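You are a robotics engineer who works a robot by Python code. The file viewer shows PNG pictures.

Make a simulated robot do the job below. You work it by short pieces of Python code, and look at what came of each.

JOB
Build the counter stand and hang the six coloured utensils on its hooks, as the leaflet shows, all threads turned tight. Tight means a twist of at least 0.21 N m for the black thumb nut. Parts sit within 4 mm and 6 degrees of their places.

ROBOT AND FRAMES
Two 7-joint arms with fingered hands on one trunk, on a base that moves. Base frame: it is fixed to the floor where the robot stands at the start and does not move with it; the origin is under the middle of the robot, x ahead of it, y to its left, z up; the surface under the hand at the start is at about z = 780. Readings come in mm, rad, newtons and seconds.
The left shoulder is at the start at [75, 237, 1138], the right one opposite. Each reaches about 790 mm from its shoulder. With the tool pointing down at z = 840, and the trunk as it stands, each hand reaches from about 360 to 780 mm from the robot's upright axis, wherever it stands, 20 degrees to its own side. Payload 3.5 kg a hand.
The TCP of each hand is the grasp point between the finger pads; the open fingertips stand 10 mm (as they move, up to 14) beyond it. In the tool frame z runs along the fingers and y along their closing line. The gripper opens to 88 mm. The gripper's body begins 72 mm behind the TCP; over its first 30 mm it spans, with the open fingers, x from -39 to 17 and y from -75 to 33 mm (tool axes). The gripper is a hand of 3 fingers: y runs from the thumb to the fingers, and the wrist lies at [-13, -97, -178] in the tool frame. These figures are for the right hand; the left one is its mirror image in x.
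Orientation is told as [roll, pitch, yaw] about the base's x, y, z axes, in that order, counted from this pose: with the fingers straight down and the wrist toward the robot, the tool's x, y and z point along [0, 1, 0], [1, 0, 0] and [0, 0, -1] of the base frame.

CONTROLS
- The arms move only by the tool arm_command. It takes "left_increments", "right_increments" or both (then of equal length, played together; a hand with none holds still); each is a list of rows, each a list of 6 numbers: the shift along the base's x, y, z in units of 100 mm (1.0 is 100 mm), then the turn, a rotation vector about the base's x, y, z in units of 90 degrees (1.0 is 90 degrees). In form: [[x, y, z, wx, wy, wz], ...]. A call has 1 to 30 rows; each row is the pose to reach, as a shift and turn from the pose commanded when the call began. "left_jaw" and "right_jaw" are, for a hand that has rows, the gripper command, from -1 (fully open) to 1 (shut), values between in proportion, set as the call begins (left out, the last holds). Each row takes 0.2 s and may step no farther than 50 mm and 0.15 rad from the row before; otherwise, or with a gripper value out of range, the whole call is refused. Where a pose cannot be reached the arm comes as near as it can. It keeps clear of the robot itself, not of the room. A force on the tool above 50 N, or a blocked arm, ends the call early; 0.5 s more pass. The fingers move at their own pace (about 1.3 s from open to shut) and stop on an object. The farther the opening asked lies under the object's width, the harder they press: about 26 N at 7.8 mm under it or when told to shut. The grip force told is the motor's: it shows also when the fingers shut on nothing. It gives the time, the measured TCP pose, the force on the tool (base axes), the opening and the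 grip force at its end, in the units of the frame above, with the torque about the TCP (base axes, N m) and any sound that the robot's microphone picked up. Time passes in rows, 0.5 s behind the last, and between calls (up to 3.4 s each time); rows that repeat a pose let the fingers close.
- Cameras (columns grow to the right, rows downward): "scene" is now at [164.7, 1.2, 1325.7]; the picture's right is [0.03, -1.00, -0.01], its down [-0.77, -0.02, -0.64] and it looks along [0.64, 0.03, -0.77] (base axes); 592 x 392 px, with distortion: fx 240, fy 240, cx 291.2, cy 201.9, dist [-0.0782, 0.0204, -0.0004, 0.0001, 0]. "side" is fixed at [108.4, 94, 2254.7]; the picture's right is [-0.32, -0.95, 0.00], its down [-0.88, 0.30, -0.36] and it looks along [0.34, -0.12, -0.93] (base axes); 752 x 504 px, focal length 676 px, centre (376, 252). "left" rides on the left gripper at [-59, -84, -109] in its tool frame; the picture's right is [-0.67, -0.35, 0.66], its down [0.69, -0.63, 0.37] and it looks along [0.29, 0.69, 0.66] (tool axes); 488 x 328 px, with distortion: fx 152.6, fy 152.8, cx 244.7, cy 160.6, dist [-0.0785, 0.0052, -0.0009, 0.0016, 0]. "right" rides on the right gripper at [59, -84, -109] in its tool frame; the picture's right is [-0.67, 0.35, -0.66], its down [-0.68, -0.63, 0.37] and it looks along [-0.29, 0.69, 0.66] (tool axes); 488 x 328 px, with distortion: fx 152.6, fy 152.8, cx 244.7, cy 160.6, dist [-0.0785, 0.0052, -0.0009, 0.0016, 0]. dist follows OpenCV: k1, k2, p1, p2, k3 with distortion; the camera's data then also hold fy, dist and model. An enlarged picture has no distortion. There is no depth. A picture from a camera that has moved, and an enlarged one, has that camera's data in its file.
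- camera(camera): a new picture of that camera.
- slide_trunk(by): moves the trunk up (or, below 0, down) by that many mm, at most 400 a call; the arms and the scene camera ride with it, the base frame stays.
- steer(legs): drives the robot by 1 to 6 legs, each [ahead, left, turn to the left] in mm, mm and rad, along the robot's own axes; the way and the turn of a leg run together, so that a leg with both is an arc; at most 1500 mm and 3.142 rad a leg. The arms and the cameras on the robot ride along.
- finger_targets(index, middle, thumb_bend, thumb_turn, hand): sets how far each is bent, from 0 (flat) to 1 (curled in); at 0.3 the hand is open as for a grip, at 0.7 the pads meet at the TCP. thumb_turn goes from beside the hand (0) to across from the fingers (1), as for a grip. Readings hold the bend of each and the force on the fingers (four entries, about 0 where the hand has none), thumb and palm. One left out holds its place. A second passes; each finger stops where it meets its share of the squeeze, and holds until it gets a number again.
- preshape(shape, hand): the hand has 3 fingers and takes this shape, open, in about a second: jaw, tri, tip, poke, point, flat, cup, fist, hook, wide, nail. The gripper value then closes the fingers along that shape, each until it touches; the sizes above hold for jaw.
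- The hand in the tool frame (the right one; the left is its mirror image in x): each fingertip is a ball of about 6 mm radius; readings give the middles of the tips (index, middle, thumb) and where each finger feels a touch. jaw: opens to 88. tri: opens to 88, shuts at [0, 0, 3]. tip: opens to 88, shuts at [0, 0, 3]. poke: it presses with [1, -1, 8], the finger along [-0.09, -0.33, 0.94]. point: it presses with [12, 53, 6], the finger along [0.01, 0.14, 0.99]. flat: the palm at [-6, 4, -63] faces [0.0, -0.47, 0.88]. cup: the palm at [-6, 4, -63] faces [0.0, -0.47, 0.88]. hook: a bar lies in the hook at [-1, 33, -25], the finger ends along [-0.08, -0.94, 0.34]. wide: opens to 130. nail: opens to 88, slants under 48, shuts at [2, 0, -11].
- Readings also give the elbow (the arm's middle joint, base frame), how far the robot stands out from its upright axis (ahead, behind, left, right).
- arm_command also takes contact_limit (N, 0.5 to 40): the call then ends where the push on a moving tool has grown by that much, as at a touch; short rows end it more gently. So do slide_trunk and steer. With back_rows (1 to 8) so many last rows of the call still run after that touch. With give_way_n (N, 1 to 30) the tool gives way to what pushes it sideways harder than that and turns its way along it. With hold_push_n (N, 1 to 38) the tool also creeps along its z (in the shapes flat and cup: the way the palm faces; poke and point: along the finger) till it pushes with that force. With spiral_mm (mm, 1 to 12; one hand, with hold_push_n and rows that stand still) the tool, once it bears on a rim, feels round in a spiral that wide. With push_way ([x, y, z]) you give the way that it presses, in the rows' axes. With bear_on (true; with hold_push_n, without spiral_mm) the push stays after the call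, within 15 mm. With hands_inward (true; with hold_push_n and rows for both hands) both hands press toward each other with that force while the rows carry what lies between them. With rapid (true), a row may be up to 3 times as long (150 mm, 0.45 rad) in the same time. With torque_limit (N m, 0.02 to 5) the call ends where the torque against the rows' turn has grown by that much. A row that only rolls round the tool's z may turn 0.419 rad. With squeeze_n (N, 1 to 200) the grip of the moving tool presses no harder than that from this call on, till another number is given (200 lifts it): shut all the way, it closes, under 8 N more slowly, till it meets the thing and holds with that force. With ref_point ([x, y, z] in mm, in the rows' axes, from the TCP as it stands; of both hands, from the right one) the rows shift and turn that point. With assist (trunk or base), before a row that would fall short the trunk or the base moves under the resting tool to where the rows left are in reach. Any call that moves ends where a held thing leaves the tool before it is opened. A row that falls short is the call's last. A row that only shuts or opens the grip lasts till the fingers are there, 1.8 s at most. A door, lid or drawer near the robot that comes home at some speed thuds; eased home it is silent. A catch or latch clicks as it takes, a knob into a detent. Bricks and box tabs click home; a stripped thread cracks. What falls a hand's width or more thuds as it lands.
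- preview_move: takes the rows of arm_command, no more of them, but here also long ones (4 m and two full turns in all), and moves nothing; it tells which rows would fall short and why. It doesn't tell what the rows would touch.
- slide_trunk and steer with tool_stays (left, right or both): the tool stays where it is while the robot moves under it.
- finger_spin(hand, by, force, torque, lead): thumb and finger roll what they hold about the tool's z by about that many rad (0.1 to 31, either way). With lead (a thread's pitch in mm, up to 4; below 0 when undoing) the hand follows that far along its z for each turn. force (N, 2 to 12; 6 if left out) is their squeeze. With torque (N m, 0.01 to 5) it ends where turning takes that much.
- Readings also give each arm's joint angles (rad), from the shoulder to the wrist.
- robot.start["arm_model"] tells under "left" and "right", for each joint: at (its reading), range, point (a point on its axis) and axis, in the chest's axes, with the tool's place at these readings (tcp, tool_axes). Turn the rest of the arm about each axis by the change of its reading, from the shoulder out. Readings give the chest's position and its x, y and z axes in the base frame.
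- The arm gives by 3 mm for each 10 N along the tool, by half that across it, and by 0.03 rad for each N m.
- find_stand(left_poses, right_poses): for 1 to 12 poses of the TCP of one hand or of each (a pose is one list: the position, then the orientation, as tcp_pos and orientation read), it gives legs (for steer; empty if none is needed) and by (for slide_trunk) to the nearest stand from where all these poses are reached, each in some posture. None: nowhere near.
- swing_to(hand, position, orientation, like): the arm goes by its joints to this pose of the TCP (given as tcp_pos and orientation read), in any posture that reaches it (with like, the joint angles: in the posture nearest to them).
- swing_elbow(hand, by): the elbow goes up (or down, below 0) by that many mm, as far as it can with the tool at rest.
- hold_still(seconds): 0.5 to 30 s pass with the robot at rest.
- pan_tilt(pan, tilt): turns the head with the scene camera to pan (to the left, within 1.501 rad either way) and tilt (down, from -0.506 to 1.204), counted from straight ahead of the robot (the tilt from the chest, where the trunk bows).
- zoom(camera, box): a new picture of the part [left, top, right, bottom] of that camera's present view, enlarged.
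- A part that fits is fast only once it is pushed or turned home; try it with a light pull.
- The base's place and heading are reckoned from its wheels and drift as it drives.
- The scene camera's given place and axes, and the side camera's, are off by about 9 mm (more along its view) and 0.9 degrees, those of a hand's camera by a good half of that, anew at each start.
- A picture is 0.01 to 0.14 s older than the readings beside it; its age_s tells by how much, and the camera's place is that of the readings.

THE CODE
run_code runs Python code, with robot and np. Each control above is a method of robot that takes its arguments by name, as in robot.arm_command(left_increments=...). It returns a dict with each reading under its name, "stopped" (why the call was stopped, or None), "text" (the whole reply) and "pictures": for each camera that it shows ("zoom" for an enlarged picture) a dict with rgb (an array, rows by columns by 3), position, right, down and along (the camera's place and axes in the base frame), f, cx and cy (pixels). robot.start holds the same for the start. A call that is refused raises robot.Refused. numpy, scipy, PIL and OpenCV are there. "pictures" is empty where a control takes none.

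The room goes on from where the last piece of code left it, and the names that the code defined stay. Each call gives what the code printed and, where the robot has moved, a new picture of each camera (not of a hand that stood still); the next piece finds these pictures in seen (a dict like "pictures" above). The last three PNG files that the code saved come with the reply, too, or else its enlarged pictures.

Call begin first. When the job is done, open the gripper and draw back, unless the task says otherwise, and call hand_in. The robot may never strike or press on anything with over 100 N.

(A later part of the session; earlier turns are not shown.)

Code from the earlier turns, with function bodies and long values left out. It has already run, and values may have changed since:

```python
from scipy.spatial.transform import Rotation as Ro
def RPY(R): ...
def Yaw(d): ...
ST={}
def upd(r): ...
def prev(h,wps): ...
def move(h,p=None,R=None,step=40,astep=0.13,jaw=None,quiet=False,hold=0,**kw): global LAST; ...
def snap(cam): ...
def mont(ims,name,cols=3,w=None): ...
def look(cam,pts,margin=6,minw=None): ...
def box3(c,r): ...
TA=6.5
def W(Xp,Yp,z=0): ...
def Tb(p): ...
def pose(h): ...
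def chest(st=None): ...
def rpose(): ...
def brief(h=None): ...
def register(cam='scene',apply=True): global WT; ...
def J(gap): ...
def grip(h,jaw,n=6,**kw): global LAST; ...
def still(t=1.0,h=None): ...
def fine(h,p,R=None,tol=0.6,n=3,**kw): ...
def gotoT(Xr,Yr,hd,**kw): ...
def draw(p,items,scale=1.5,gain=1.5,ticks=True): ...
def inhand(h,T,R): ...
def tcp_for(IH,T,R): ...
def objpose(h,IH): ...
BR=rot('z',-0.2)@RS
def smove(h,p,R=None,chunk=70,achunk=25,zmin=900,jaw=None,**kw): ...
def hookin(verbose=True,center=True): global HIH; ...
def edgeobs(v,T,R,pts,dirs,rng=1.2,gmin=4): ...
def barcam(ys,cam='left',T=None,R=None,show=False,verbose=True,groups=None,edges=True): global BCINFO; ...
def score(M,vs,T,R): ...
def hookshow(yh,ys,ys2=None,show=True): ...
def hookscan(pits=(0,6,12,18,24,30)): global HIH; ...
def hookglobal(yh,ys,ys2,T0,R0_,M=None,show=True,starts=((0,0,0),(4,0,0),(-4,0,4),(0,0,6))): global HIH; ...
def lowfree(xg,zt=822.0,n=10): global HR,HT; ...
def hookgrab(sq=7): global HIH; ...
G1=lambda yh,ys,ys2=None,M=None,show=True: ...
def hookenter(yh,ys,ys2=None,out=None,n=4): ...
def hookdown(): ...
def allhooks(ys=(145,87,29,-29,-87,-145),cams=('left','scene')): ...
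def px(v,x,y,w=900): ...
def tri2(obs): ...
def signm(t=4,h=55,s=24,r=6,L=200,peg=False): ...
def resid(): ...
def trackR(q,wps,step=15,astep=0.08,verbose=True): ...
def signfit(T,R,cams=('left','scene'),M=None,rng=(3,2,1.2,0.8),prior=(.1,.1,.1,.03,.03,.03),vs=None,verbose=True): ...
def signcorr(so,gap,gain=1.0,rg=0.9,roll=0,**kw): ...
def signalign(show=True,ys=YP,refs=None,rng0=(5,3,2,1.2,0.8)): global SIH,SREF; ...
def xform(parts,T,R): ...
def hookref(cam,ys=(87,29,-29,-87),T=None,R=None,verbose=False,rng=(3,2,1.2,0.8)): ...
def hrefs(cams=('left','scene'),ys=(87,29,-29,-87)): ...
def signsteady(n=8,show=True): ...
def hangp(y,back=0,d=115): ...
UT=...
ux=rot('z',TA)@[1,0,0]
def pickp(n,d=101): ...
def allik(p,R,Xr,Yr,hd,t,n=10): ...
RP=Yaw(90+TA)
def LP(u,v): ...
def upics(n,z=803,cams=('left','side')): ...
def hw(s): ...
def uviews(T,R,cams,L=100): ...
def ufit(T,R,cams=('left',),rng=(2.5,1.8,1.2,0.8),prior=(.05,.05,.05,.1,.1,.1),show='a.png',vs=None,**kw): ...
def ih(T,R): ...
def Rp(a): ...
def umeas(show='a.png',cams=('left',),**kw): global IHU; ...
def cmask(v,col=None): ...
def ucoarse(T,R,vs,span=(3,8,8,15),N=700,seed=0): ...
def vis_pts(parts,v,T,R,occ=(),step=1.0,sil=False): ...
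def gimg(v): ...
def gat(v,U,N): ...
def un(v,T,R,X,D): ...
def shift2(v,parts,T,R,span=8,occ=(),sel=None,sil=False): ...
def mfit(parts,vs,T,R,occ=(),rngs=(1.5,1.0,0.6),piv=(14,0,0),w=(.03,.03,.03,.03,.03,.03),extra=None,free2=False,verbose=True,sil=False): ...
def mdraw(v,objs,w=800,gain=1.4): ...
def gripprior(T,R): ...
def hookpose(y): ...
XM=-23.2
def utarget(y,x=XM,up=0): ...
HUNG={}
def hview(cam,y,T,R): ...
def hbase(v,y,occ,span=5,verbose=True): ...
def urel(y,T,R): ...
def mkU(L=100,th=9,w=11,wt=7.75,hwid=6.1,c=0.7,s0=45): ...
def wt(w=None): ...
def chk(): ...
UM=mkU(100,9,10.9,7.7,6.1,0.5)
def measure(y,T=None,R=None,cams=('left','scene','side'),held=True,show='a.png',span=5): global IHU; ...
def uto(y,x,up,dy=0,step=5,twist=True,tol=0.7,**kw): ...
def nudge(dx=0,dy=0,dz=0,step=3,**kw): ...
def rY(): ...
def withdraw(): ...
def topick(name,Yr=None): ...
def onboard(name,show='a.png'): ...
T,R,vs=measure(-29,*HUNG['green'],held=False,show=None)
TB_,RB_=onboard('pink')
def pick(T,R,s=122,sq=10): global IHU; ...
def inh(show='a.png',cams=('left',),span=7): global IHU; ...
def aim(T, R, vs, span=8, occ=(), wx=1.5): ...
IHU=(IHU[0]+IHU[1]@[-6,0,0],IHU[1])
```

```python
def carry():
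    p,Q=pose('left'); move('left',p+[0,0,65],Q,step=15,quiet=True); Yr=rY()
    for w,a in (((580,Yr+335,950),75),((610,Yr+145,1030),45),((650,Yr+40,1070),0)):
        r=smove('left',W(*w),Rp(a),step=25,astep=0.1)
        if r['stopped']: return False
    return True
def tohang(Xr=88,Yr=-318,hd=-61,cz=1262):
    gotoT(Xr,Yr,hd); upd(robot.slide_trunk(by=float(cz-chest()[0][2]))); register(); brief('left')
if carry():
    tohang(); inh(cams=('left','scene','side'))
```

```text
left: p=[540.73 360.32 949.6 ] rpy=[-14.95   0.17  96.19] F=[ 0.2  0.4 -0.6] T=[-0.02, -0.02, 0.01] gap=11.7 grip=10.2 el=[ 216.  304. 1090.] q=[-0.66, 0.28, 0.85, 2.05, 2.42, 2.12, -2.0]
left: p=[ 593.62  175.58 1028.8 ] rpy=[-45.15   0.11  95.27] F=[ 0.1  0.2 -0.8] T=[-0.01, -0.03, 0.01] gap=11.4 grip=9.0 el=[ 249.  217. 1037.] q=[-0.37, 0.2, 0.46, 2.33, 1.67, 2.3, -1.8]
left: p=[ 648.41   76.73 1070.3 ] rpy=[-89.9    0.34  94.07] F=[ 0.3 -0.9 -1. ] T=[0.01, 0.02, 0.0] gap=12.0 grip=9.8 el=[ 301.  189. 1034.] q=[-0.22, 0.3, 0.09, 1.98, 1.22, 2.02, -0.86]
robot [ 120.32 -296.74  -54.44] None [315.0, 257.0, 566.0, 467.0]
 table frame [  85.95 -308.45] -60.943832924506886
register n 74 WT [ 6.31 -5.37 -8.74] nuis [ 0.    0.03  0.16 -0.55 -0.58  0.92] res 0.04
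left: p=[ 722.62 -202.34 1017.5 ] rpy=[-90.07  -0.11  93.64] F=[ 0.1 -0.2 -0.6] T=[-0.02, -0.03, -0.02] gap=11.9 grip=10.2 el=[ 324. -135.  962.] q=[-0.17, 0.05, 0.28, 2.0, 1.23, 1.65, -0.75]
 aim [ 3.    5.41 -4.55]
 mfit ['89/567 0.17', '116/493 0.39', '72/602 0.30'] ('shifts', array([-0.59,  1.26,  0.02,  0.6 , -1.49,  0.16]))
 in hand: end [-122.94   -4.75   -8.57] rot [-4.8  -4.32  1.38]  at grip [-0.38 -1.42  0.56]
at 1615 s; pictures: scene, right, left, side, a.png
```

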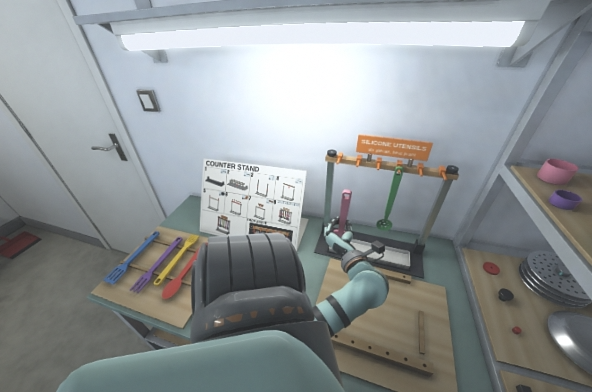

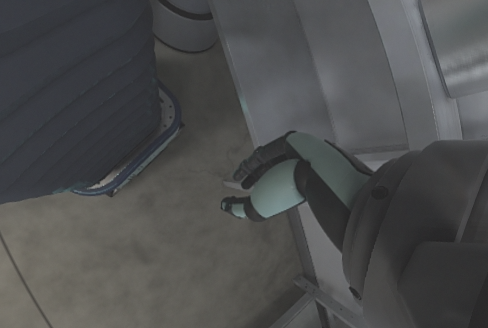

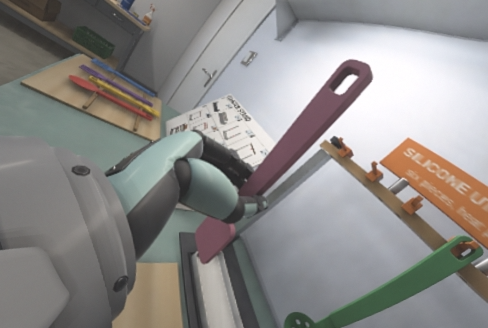

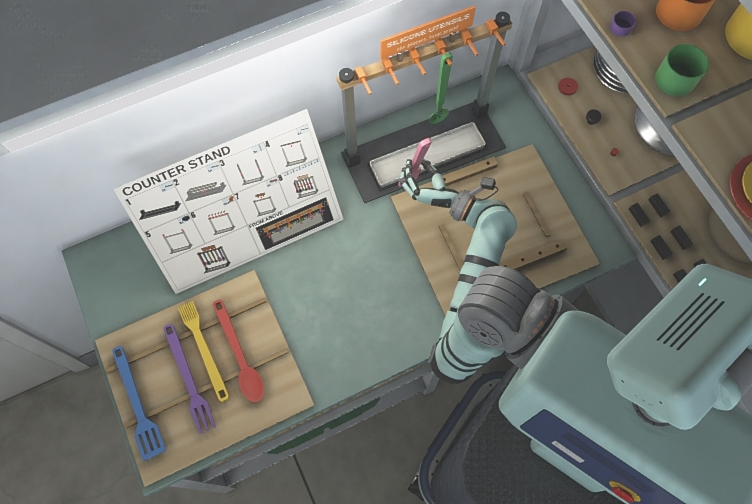

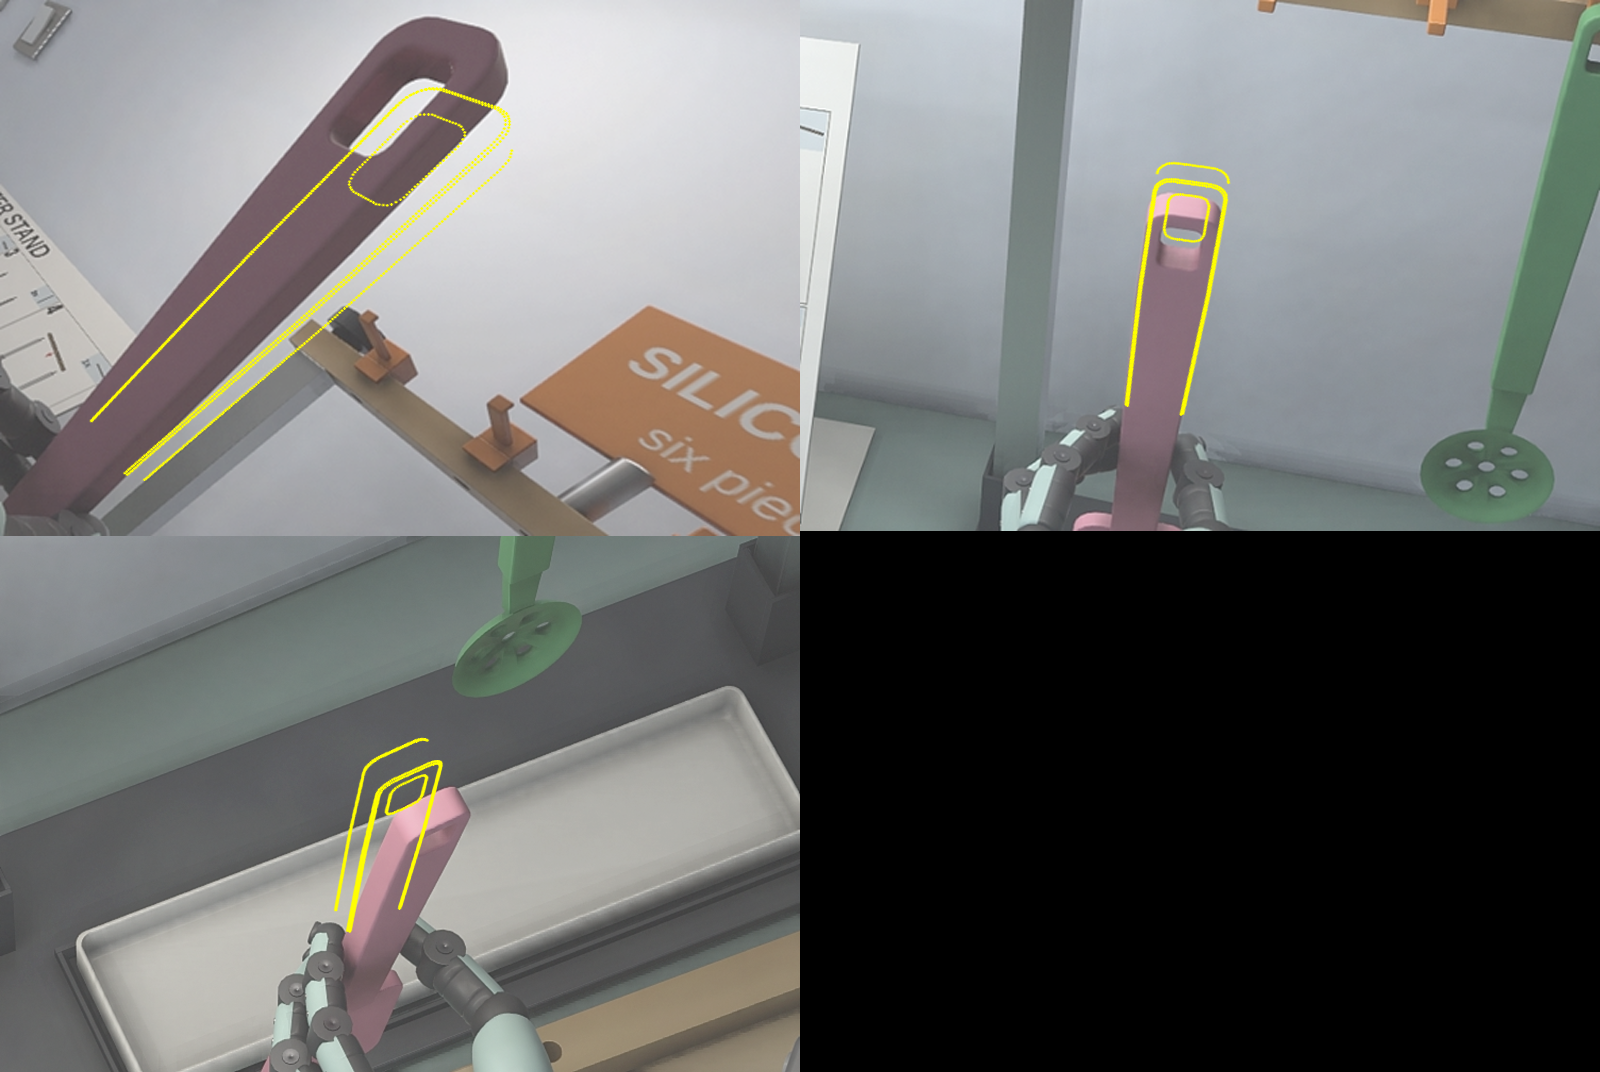

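```python
def swingIH(dy,dz):
    global IHU
    t,r=IHU; s=-(r.T@t)[0]; G=t+r@[s,0,0]; rn=r@Ro.from_rotvec([0,dz/(s-14),-dy/(s-14)]).as_matrix(); IHU=(G-rn@[s,0,0],rn)
IHU=(np.array([-124.08,-11.05,-0.51]),Ro.from_rotvec([-2,-1.2,4.06],degrees=True).as_matrix())
swingIH(2,-20)
T,R=inh(cams=('left','scene','side'),span=8)
still(0.5,'left'); print(ST['left_fingertips'])
```

```text
aim [-2.25  3.47 -3.73]
 mfit ['414/567 0.10', '291/504 0.25', '414/602 0.15'] ('shifts', array([-1.66,  0.59, -0.28,  1.43,  0.01,  1.72]))
 in hand: end [-123.51   -5.84  -24.96] rot [ -3.34 -10.43   1.65]  at grip [-2.09 -1.66 -2.71]
left meanF [0.22, 0.13, -0.5] F [0.1, -0.1, -0.3] T [0.0, -0.04, 0.02] ff [6.2, 3.0, 0.0, 0.0, 10.3, 0.0] touch [[-5.4, 8.6, 1.3], [8.8, 8.6, 3.3], [-0.8, -9.8, 2.3]]
[[-6.1, 10.1, 3.8], [9.6, 12.0, 2.9], [-0.3, -13.6, 2.2]]
at 1615 s; pictures: scene, side, a.png
```

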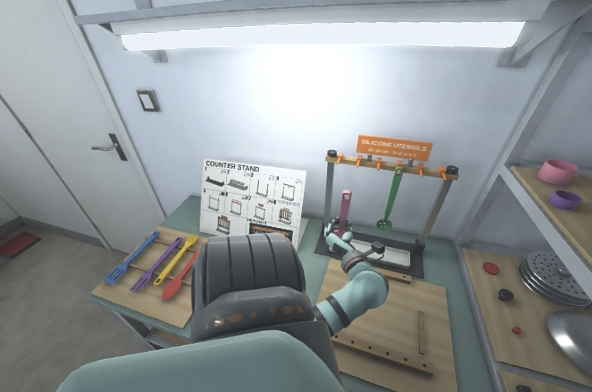

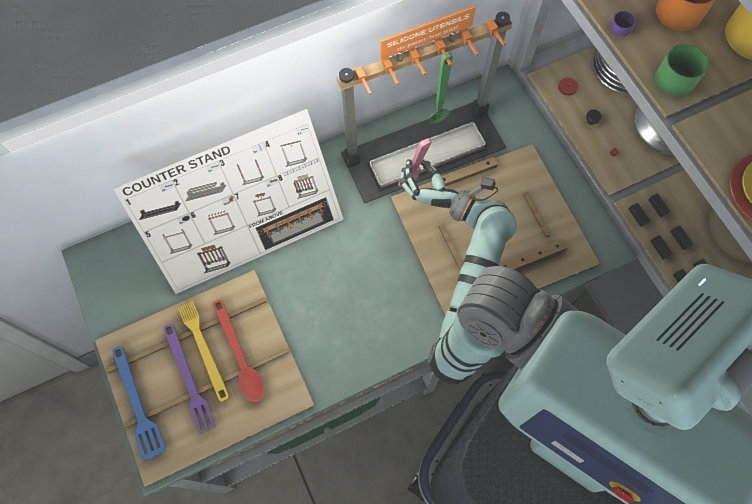

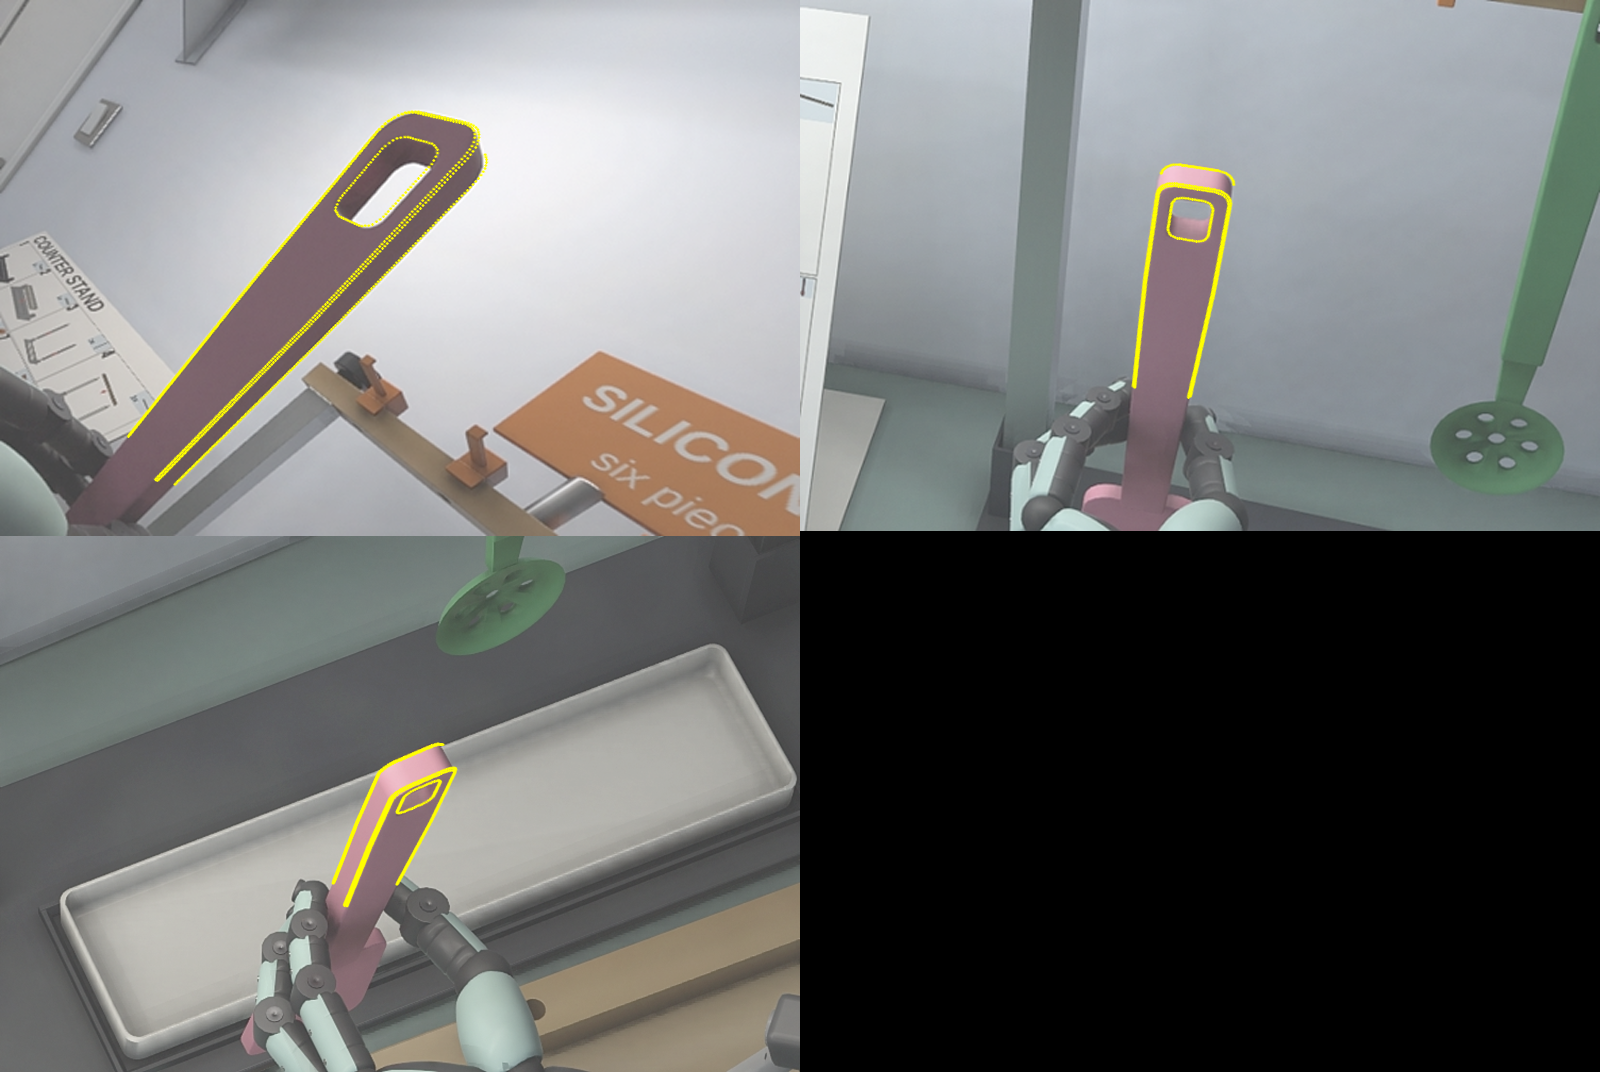

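```python
def approach(y):
    Tt,Rt=utarget(y,-42.35-45,8); tp,tQ=tcp_for(IHU,Tt,Rt); fp,_=tcp_for(IHU,*utarget(y,XM+6,8))
    p,Q=pose('left'); mid=tp-BR[:,0]*35
    txt=prev('left',[(mid,tQ),(tp,tQ),(fp,tQ)]); print(txt.split('\n')[0])
    if not txt.startswith('every row is in reach'): print(txt); return False
    r=smove('left',mid,tQ,step=20,astep=0.08)
    if r['stopped']: return False
    r=smove('left',tp,tQ,step=12); return not r['stopped']
if approach(-87):
    inh(show=None,cams=('left','scene','side'),span=6)
    T,R,vs=measure(-87)
```

```text
every row is in reach
STOPPED stopped in row 4 (left hand): the held thing left the tool; the commanded pose is now the measured one
left: p=[ 758.25 -324.85 1014.2 ] rpy=[-83.31   1.78  91.57] F=[-0.2 -0.2  0.7] T=[-0.01, -0.01, 0.02] gap=0.0 grip=2.9 el=[ 419. -195.  972.] q=[0.14, 0.22, 0.06, 1.75, 1.18, 2.06, -1.03]
STOPPED: stopped in row 4 (left hand): the held thing left the tool; the commanded pose is now the measured one
at 1619 s; pictures: scene, left, side
```

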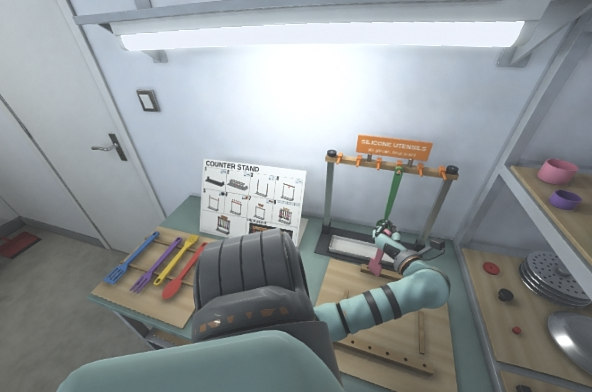

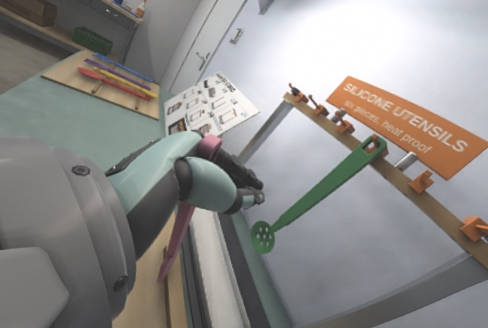

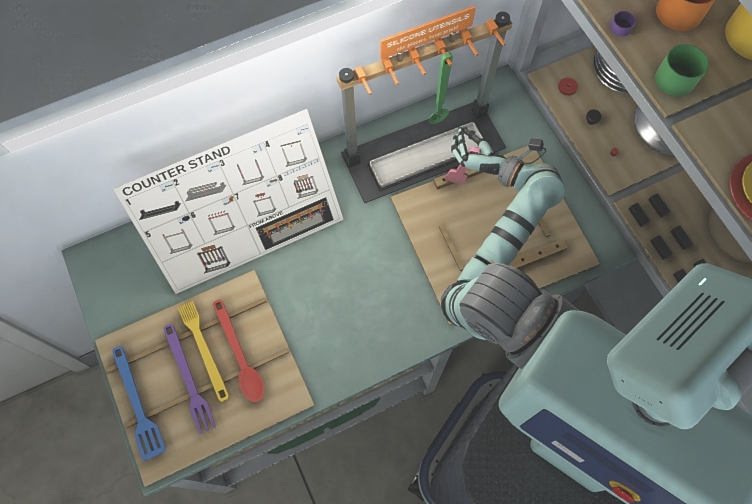

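```python
r=still(1.0,'left'); print(ST['left_fingertips'], r['text'][-600:])
p,Q=pose('left')
cs=[p+[a,b,z] for a in(-80,30) for b in(-50,70) for z in(-235,40)]
va=look('scene',cs,2); vb=look('side',cs,2); vc=look('left',[p+Q@[x,y,z] for x in(-30,230) for y in(-20,50) for z in(-60,10)],3); vd=look('side',box3(p+Q@[0,0,-30],45),2)
mont([draw(v,[],scale=900/v['rgb'].shape[1],gain=1.5) for v in(va,vb,vc,vd)],'a.png',2)
```

```text
left meanF [0.06, -0.18, -0.06] F [-1.0, -0.6, 0.3] T [0.03, 0.03, 0.01] ff [0.6, 0.1, 0.0, 0.0, 0.9, 0.7] touch [[-6.8, 14.7, -59.4], None, [-8.1, -9.5, -63.4]]
[[-6.7, -0.8, 1.8], [9.6, 1.7, 2.9], [1.0, -1.6, 2.5]] p_force: 0.0
right_shape: jaw
right_bend: [0.61, 0.61, 0.62, 1.0]
right_finger forces: [0.0, 0.0, 0.0, 0.0, 0.0, 0.0]
right_fingertips: [[4.9, 16.2, 3.3], [-8.4, 16.4, 4.7], [0.7, -16.7, 3.1]]
right_joint angles: [-0.771, 0.658, -0.291, 1.881, 0.496, -0.826, 0.538]
right_elbow: [-308.0, -384.4, 1089.3]
trunk travel left (down, up): [-336.0, 118.0]
robot x, y, heading: [117.9, -294.5, -0.942]
stands out: [426.0, 254.0, 520.0, 467.0]
chest position: [105.5, -282.6, 1261.6]
chest axes: [[0.5859, -0.8095, -0.0385], [0.8101, 0.5863, 0.0002], [0.0224, -0.0314, 0.9993]]
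head pan, tilt: [1.347, 0.649]
at 1620 s; pictures: scene, side, a.png
```

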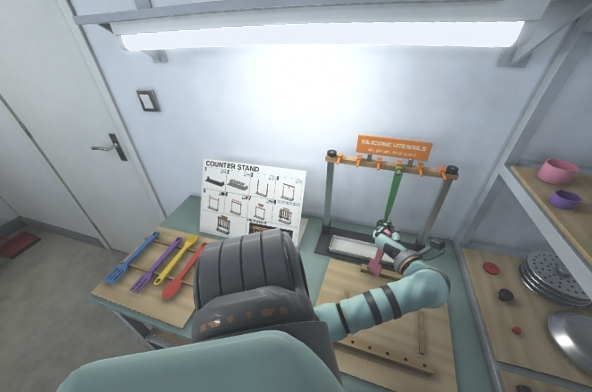

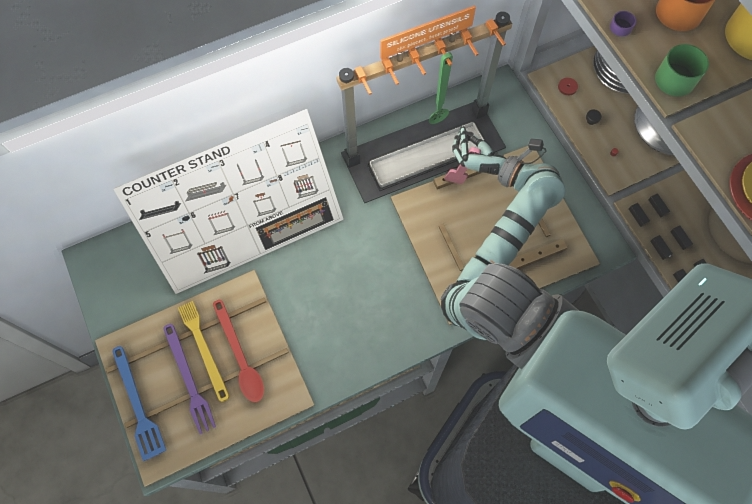

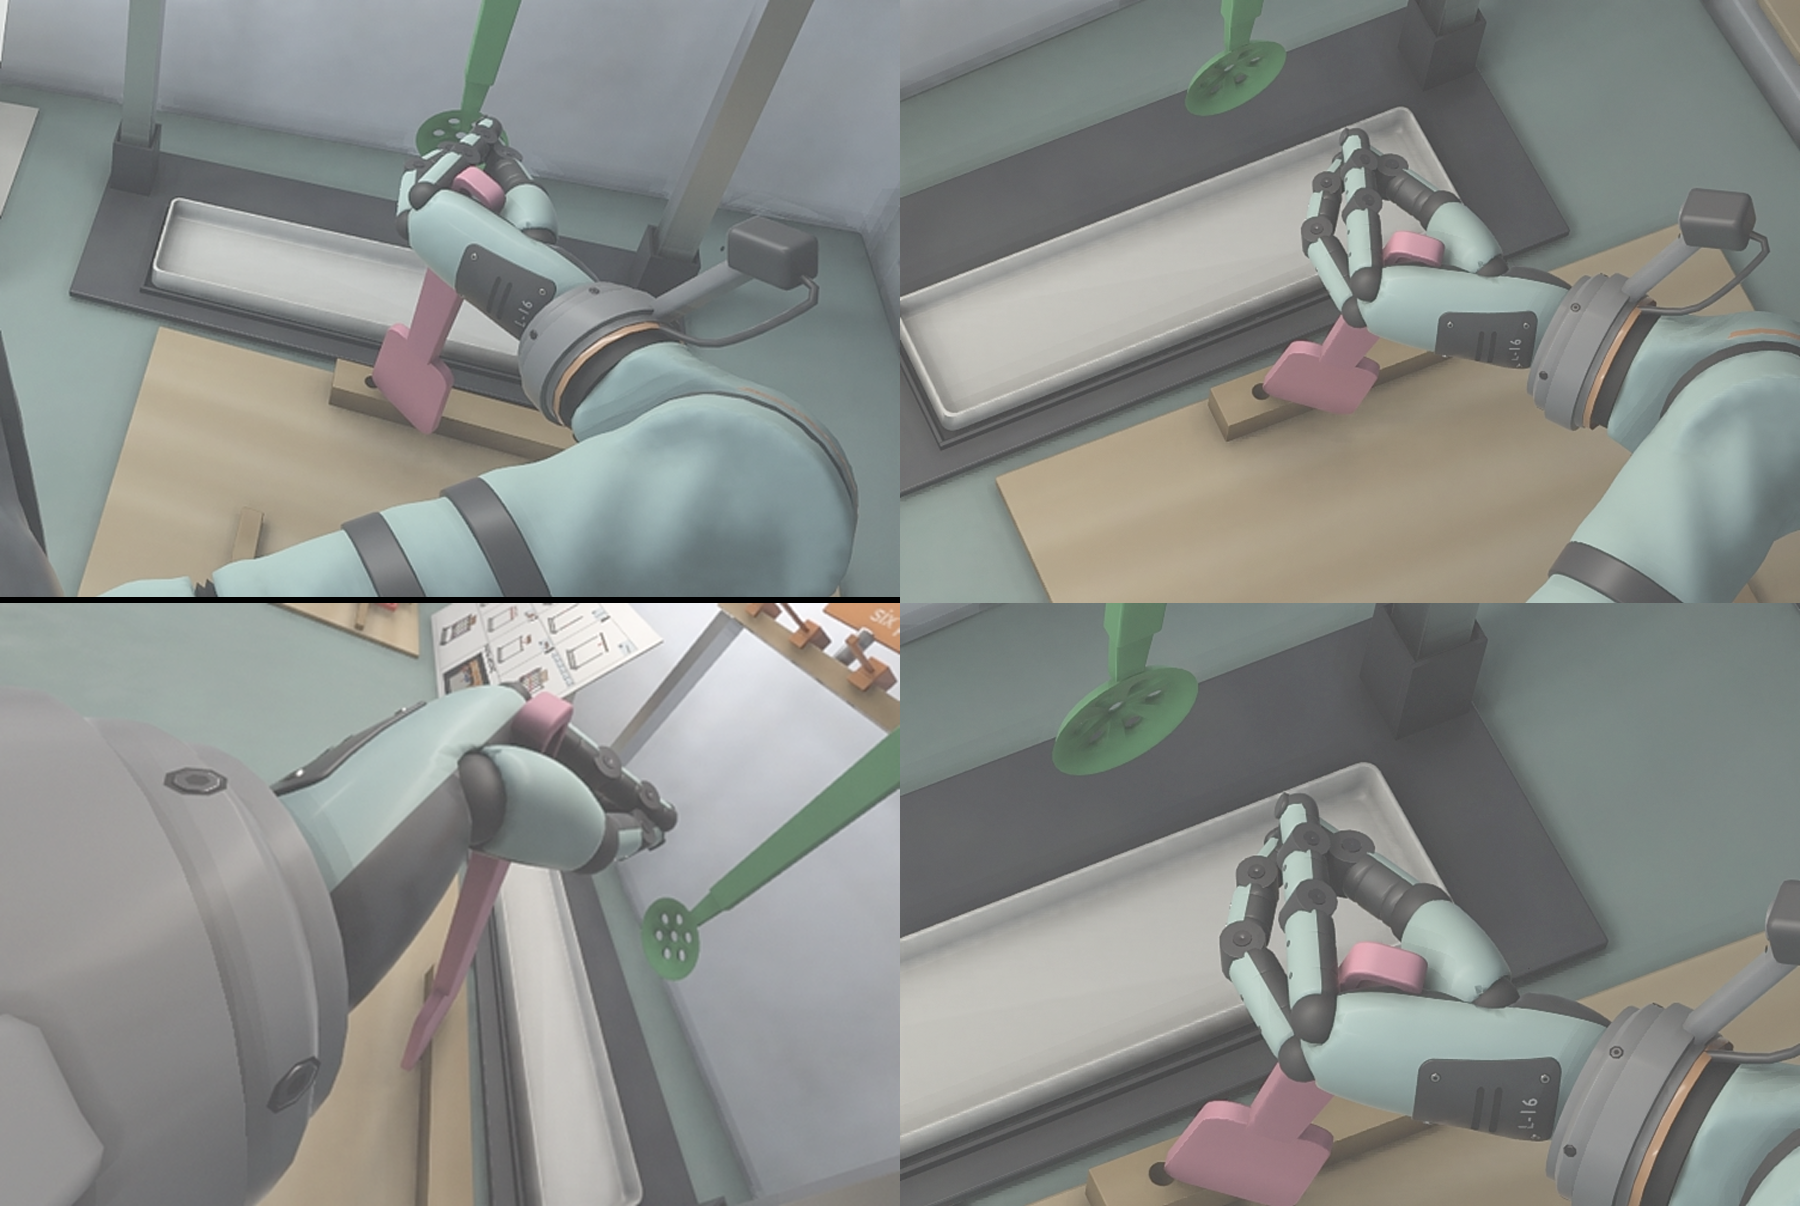

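```python
def pxv(v,x,y,w=900): s=v['rgb'].shape[1]/w; return ((x+.5)*s-.5,(y+.5)*s-.5)
def tri3(obs):
    A=np.zeros((3,3));b=np.zeros(3); L=[]
    for v,(x,y) in obs:
        u=pxv(v,x,y); d=v['along']+v['right']*(u[0]-v['cx'])/v['f']+v['down']*(u[1]-v['cy'])/v['f']; d/=np.linalg.norm(d); P=np.eye(3)-np.outer(d,d); A+=P; b+=P@v['position']; L.append((P,v['position']))
    X=np.linalg.solve(A,b); return X,[round(float(np.linalg.norm(P@(X-c))),1) for P,c in L]
top,e_=tri3([(va,(481,180)),(vd,(482,1206-603-1206+955)),(vc,(549,702-603))]); print(top,e_,Q.T@(top-p))
b1,e_=tri3([(va,(432,431)),(vb,(452,413)),(vc,(408,1067-603))]); print('near corner',b1,e_,Tb(b1))
b2,e_=tri3([(va,(379,375)),(vb,(368,390))]); print('far corner',b2,e_,Tb(b2))
print(np.linalg.norm(top-(b1+b2)/2), ST['left_bend'])
```

```text
[ 696.07 -321.88 1045.56] [1.1, 1.1, 0.6] [-24.04   3.64 -65.22]
near corner [ 737.72 -339.95  807.56] [1.3, 2.8, 1.6] [ 694.49 -421.28  807.56]
far corner [ 755.52 -304.28  819.71] [2.1, 2.1] [ 716.22 -387.85  819.71]
237.3663331357504 [0.71, 0.71, 0.7, 1.0]
at 1620 s; pictures: none, as the robot has not moved
```

```python
def ft(**k):
    r=upd(robot.finger_targets(hand='left',**k)); print('bend',ST['left_bend'],'ff',ST['left_finger forces'],'touch',ST['left_touch'],'tips',ST['left_fingertips'],'F',ST['left_wrist_force'],r['stopped']); return r
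def crotch():
    p,Q=pose('left')
    vd=look('side',box3(p+Q@[0,0,-30],45),2); vc=look('left',[p+Q@[x,y,z] for x in(-30,230) for y in(-20,50) for z in(-60,10)],3)
    mont([draw(v,[],scale=900/v['rgb'].shape[1],gain=1.5) for v in(vc,vd)],'a.png',2)
ft(index=0.79,middle=0.79)
crotch()
```

```text
bend [0.66, 0.72, 0.7, 1.0] ff [0.2, 0.0, 0.0, 0.1, 0.9, 0.8] touch [None, None, [-7.9, -8.5, -64.1]] tips [[-8.7, 4.9, 3.6], [8.9, 2.4, 0.9], [0.1, 2.2, 0.9]] F [-0.4, -0.3, -1.0] None
at 1621 s; pictures: scene, side, a.png
```

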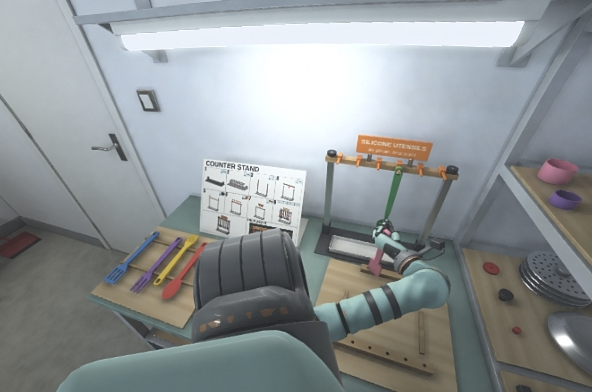

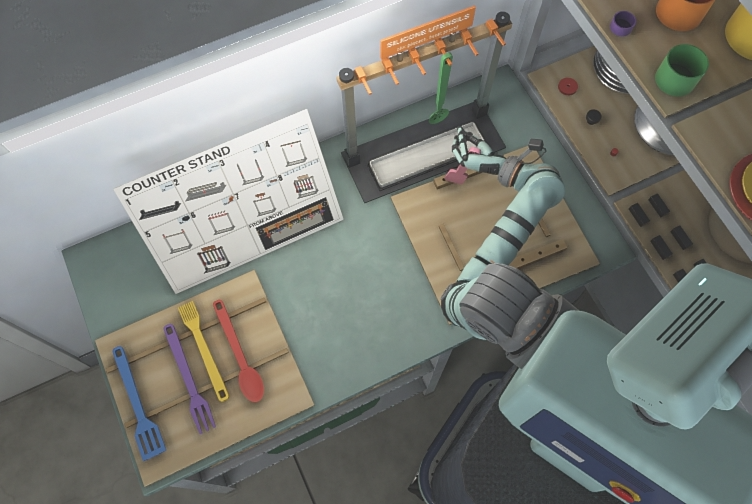

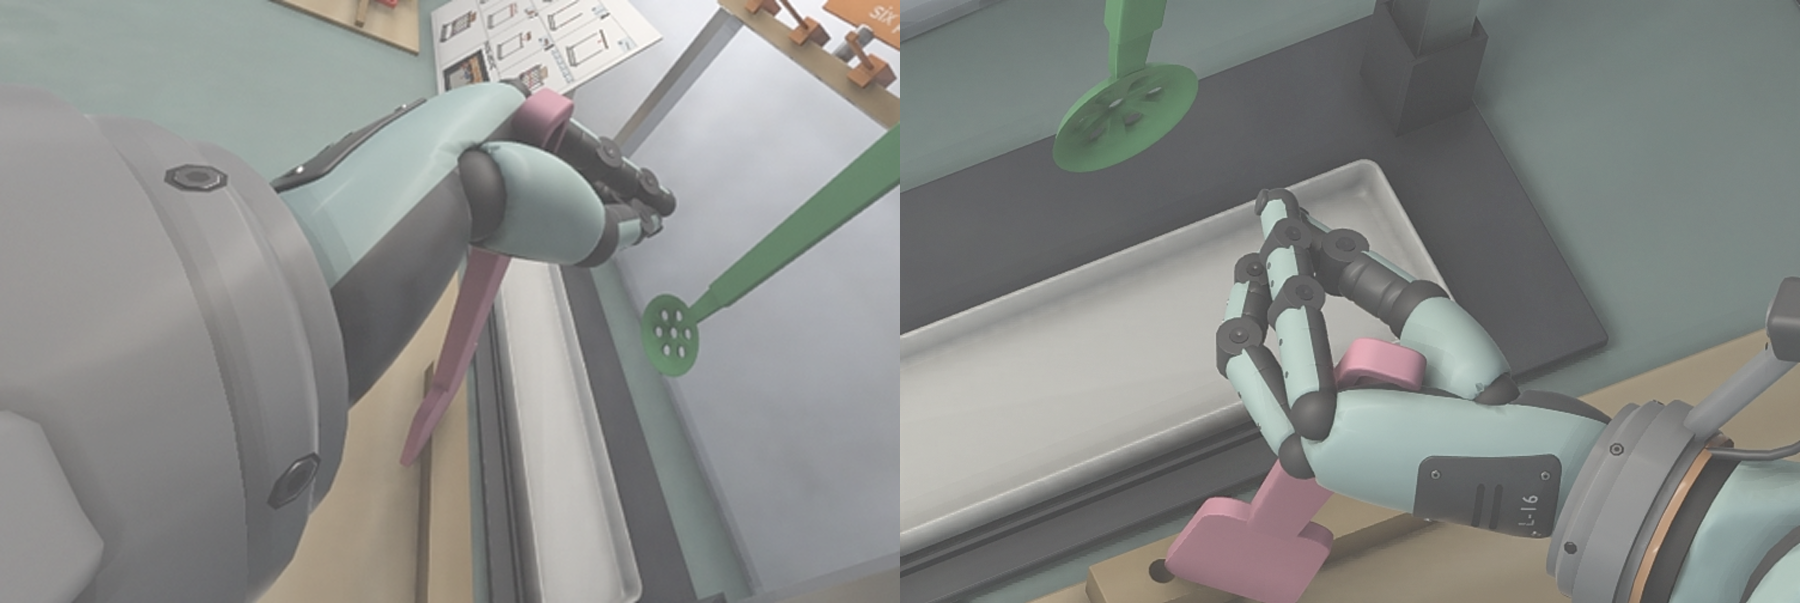

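```python
still(2.0,'left')
ft(index=0.63,middle=0.63)
ft(thumb_bend=0.80)
still(1.0,'left')
crotch()
```

```text
left meanF [-0.13, 0.13, 0.0] F [-0.4, 0.7, 0.0] T [0.02, -0.04, -0.01] ff [0.1, 0.1, 0.0, 0.0, 0.9, 0.9] touch [None, None, [-7.9, -8.4, -64.0]]
bend [0.54, 0.64, 0.74, 1.0] ff [0.0, 0.0, 0.1, 0.1, 1.6, 1.6] touch [None, None, [-8.6, -9.1, -63.3]] tips [[-6.9, 19.5, 5.8], [9.4, 12.5, 3.5], [-2.0, 10.1, -2.7]] F [-0.7, 0.6, -0.3] None
bend [0.54, 0.63, 0.78, 1.0] ff [0.0, 0.0, 0.1, 0.0, 0.1, 0.2] touch [None, None, [-8.6, -9.1, -63.3]] tips [[-5.7, 20.3, 6.4], [8.7, 14.2, 3.6], [-3.3, 6.9, -4.5]] F [0.6, -0.2, 0.1] None
left meanF [-0.11, -0.26, -0.04] F [0.3, -0.4, 0.3] T [0.0, 0.0, 0.01] ff [0.0, 0.0, 0.0, 0.0, 0.1, 0.0] touch None
at 1626 s; pictures: scene, side, a.png
```

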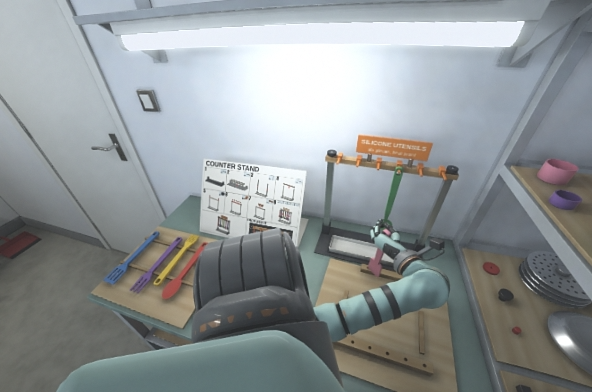

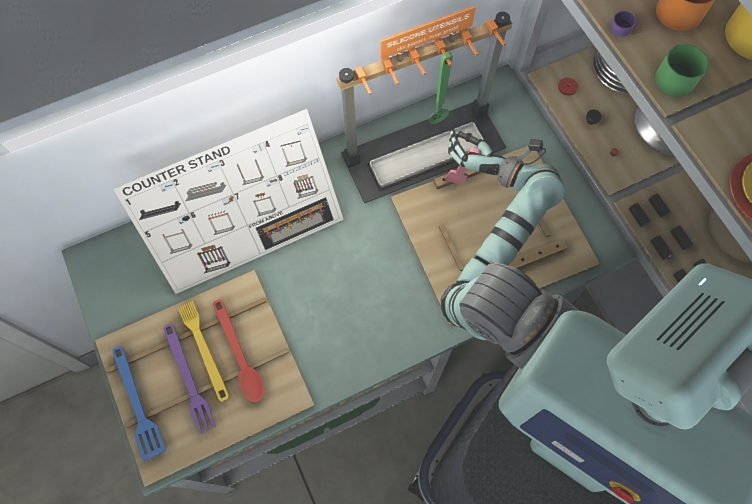

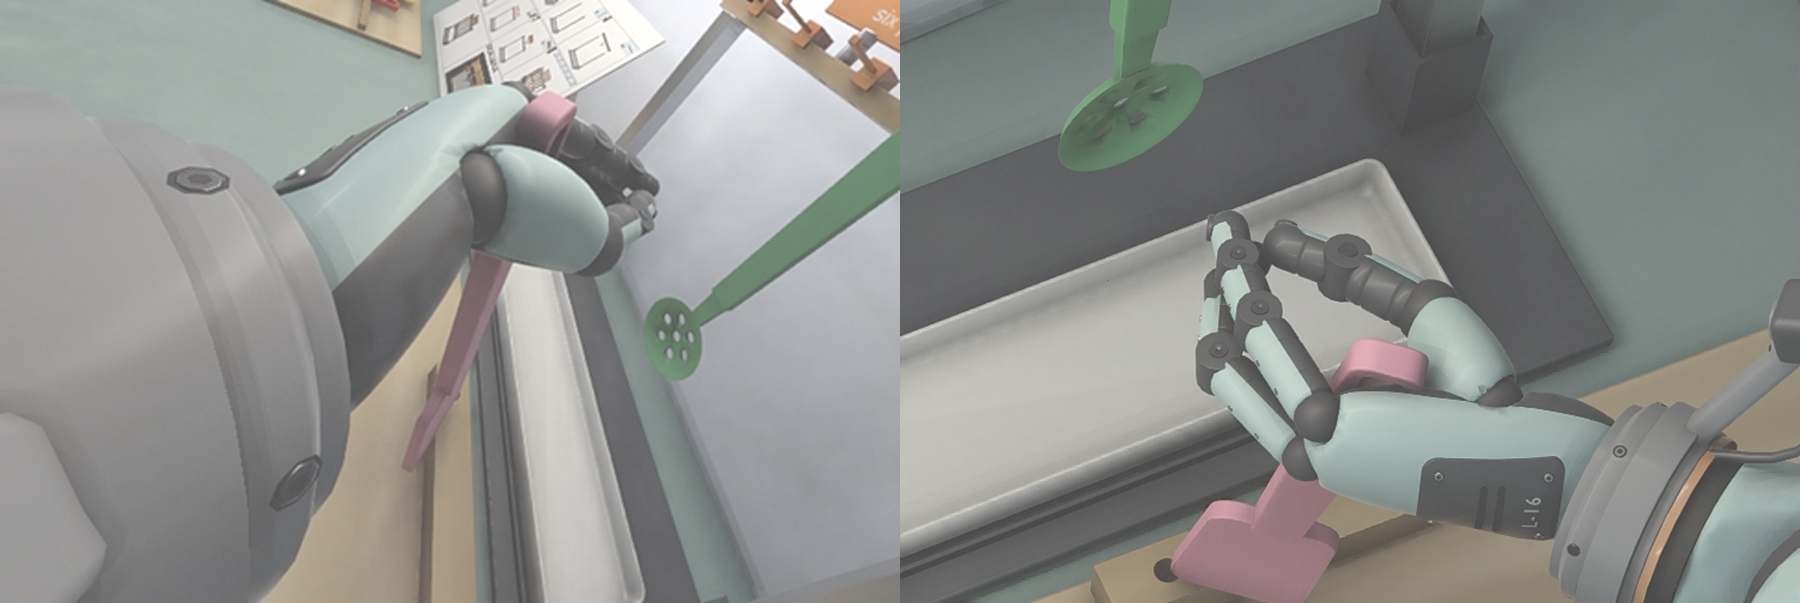

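```python
def ftr(**k):
    r=upd(robot.finger_targets(hand='right',**k)); print(k,'bend',ST['right_bend'],'tips',ST['right_fingertips'])
ftr(thumb_bend=0.3)
for b_ in (0.8,0.9,1.0): ftr(index=b_,middle=b_)
im1=snap('right')
ftr(thumb_bend=0.5); ftr(thumb_bend=0.3)
ftr(index=0.3,middle=0.3)
for b_ in (0.85,1.0): ftr(thumb_bend=b_)
im2=snap('right')
ftr(thumb_bend=0.55); ftr(index=0.6,middle=0.6)
mont([draw(im1,[],scale=1.8,gain=2.2),draw(im2,[],scale=1.8,gain=2.2)],'a.png',2)
print(ST['left_finger forces'],ST['left_fingertips'])
```

```text
{'thumb_bend': 0.3} bend [0.61, 0.61, 0.34, 1.0] tips [[4.9, 16.2, 3.3], [-8.4, 16.4, 4.7], [-4.7, -48.7, 1.1]]
{'index': 0.8, 'middle': 0.8} bend [0.8, 0.8, 0.34, 1.0] tips [[4.3, -10.9, -12.5], [-8.8, -7.6, -14.0], [-4.7, -49.8, 0.9]]
{'index': 0.9, 'middle': 0.9} bend [0.89, 0.9, 0.34, 1.0] tips [[2.7, -14.1, -30.0], [-8.0, -11.6, -33.2], [-4.7, -49.8, 0.9]]
{'index': 1.0, 'middle': 1.0} bend [0.99, 1.0, 0.34, 1.0] tips [[4.2, -5.5, -48.4], [-8.0, -6.8, -48.1], [-4.7, -49.8, 0.9]]
{'thumb_bend': 0.5} bend [1.0, 1.0, 0.36, 1.0] tips [[4.1, -5.3, -47.9], [-8.0, -6.8, -48.1], [-1.1, -29.0, 3.5]]
{'thumb_bend': 0.3} bend [1.0, 1.0, 0.37, 1.0] tips [[4.1, -5.3, -47.9], [-8.0, -6.8, -48.1], [-5.4, -49.1, 0.6]]
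{'index': 0.3, 'middle': 0.3} bend [0.8, 0.76, 0.36, 1.0] tips [[4.7, 5.2, -21.2], [-8.8, 8.3, -16.1], [-5.4, -49.1, 0.6]]
{'thumb_bend': 0.85} bend [0.63, 0.37, 0.81, 1.0] tips [[5.2, 20.1, -3.0], [-9.0, 43.4, 1.1], [3.6, 11.0, -6.2]]
{'thumb_bend': 1.0} bend [0.38, 0.3, 1.0, 0.75] tips [[4.3, 40.1, 3.9], [-8.5, 49.6, 3.3], [8.4, 27.9, -23.0]]
{'thumb_bend': 0.55} bend [0.31, 0.3, 0.68, 1.0] tips [[4.9, 48.1, 3.0], [-8.5, 49.6, 3.3], [-0.2, -0.3, -1.8]]
{'index': 0.6, 'middle': 0.6} bend [0.54, 0.6, 0.56, 1.0] tips [[5.1, 20.7, 5.3], [-8.4, 16.9, 2.9], [-0.4, -23.5, 2.7]]
[0.0, 0.1, 0.1, 0.1, 0.1, 0.1] [[-5.7, 20.3, 6.4], [8.7, 14.2, 3.6], [-3.3, 6.9, -4.5]]
at 1640 s; pictures: scene, right, side, a.png
```

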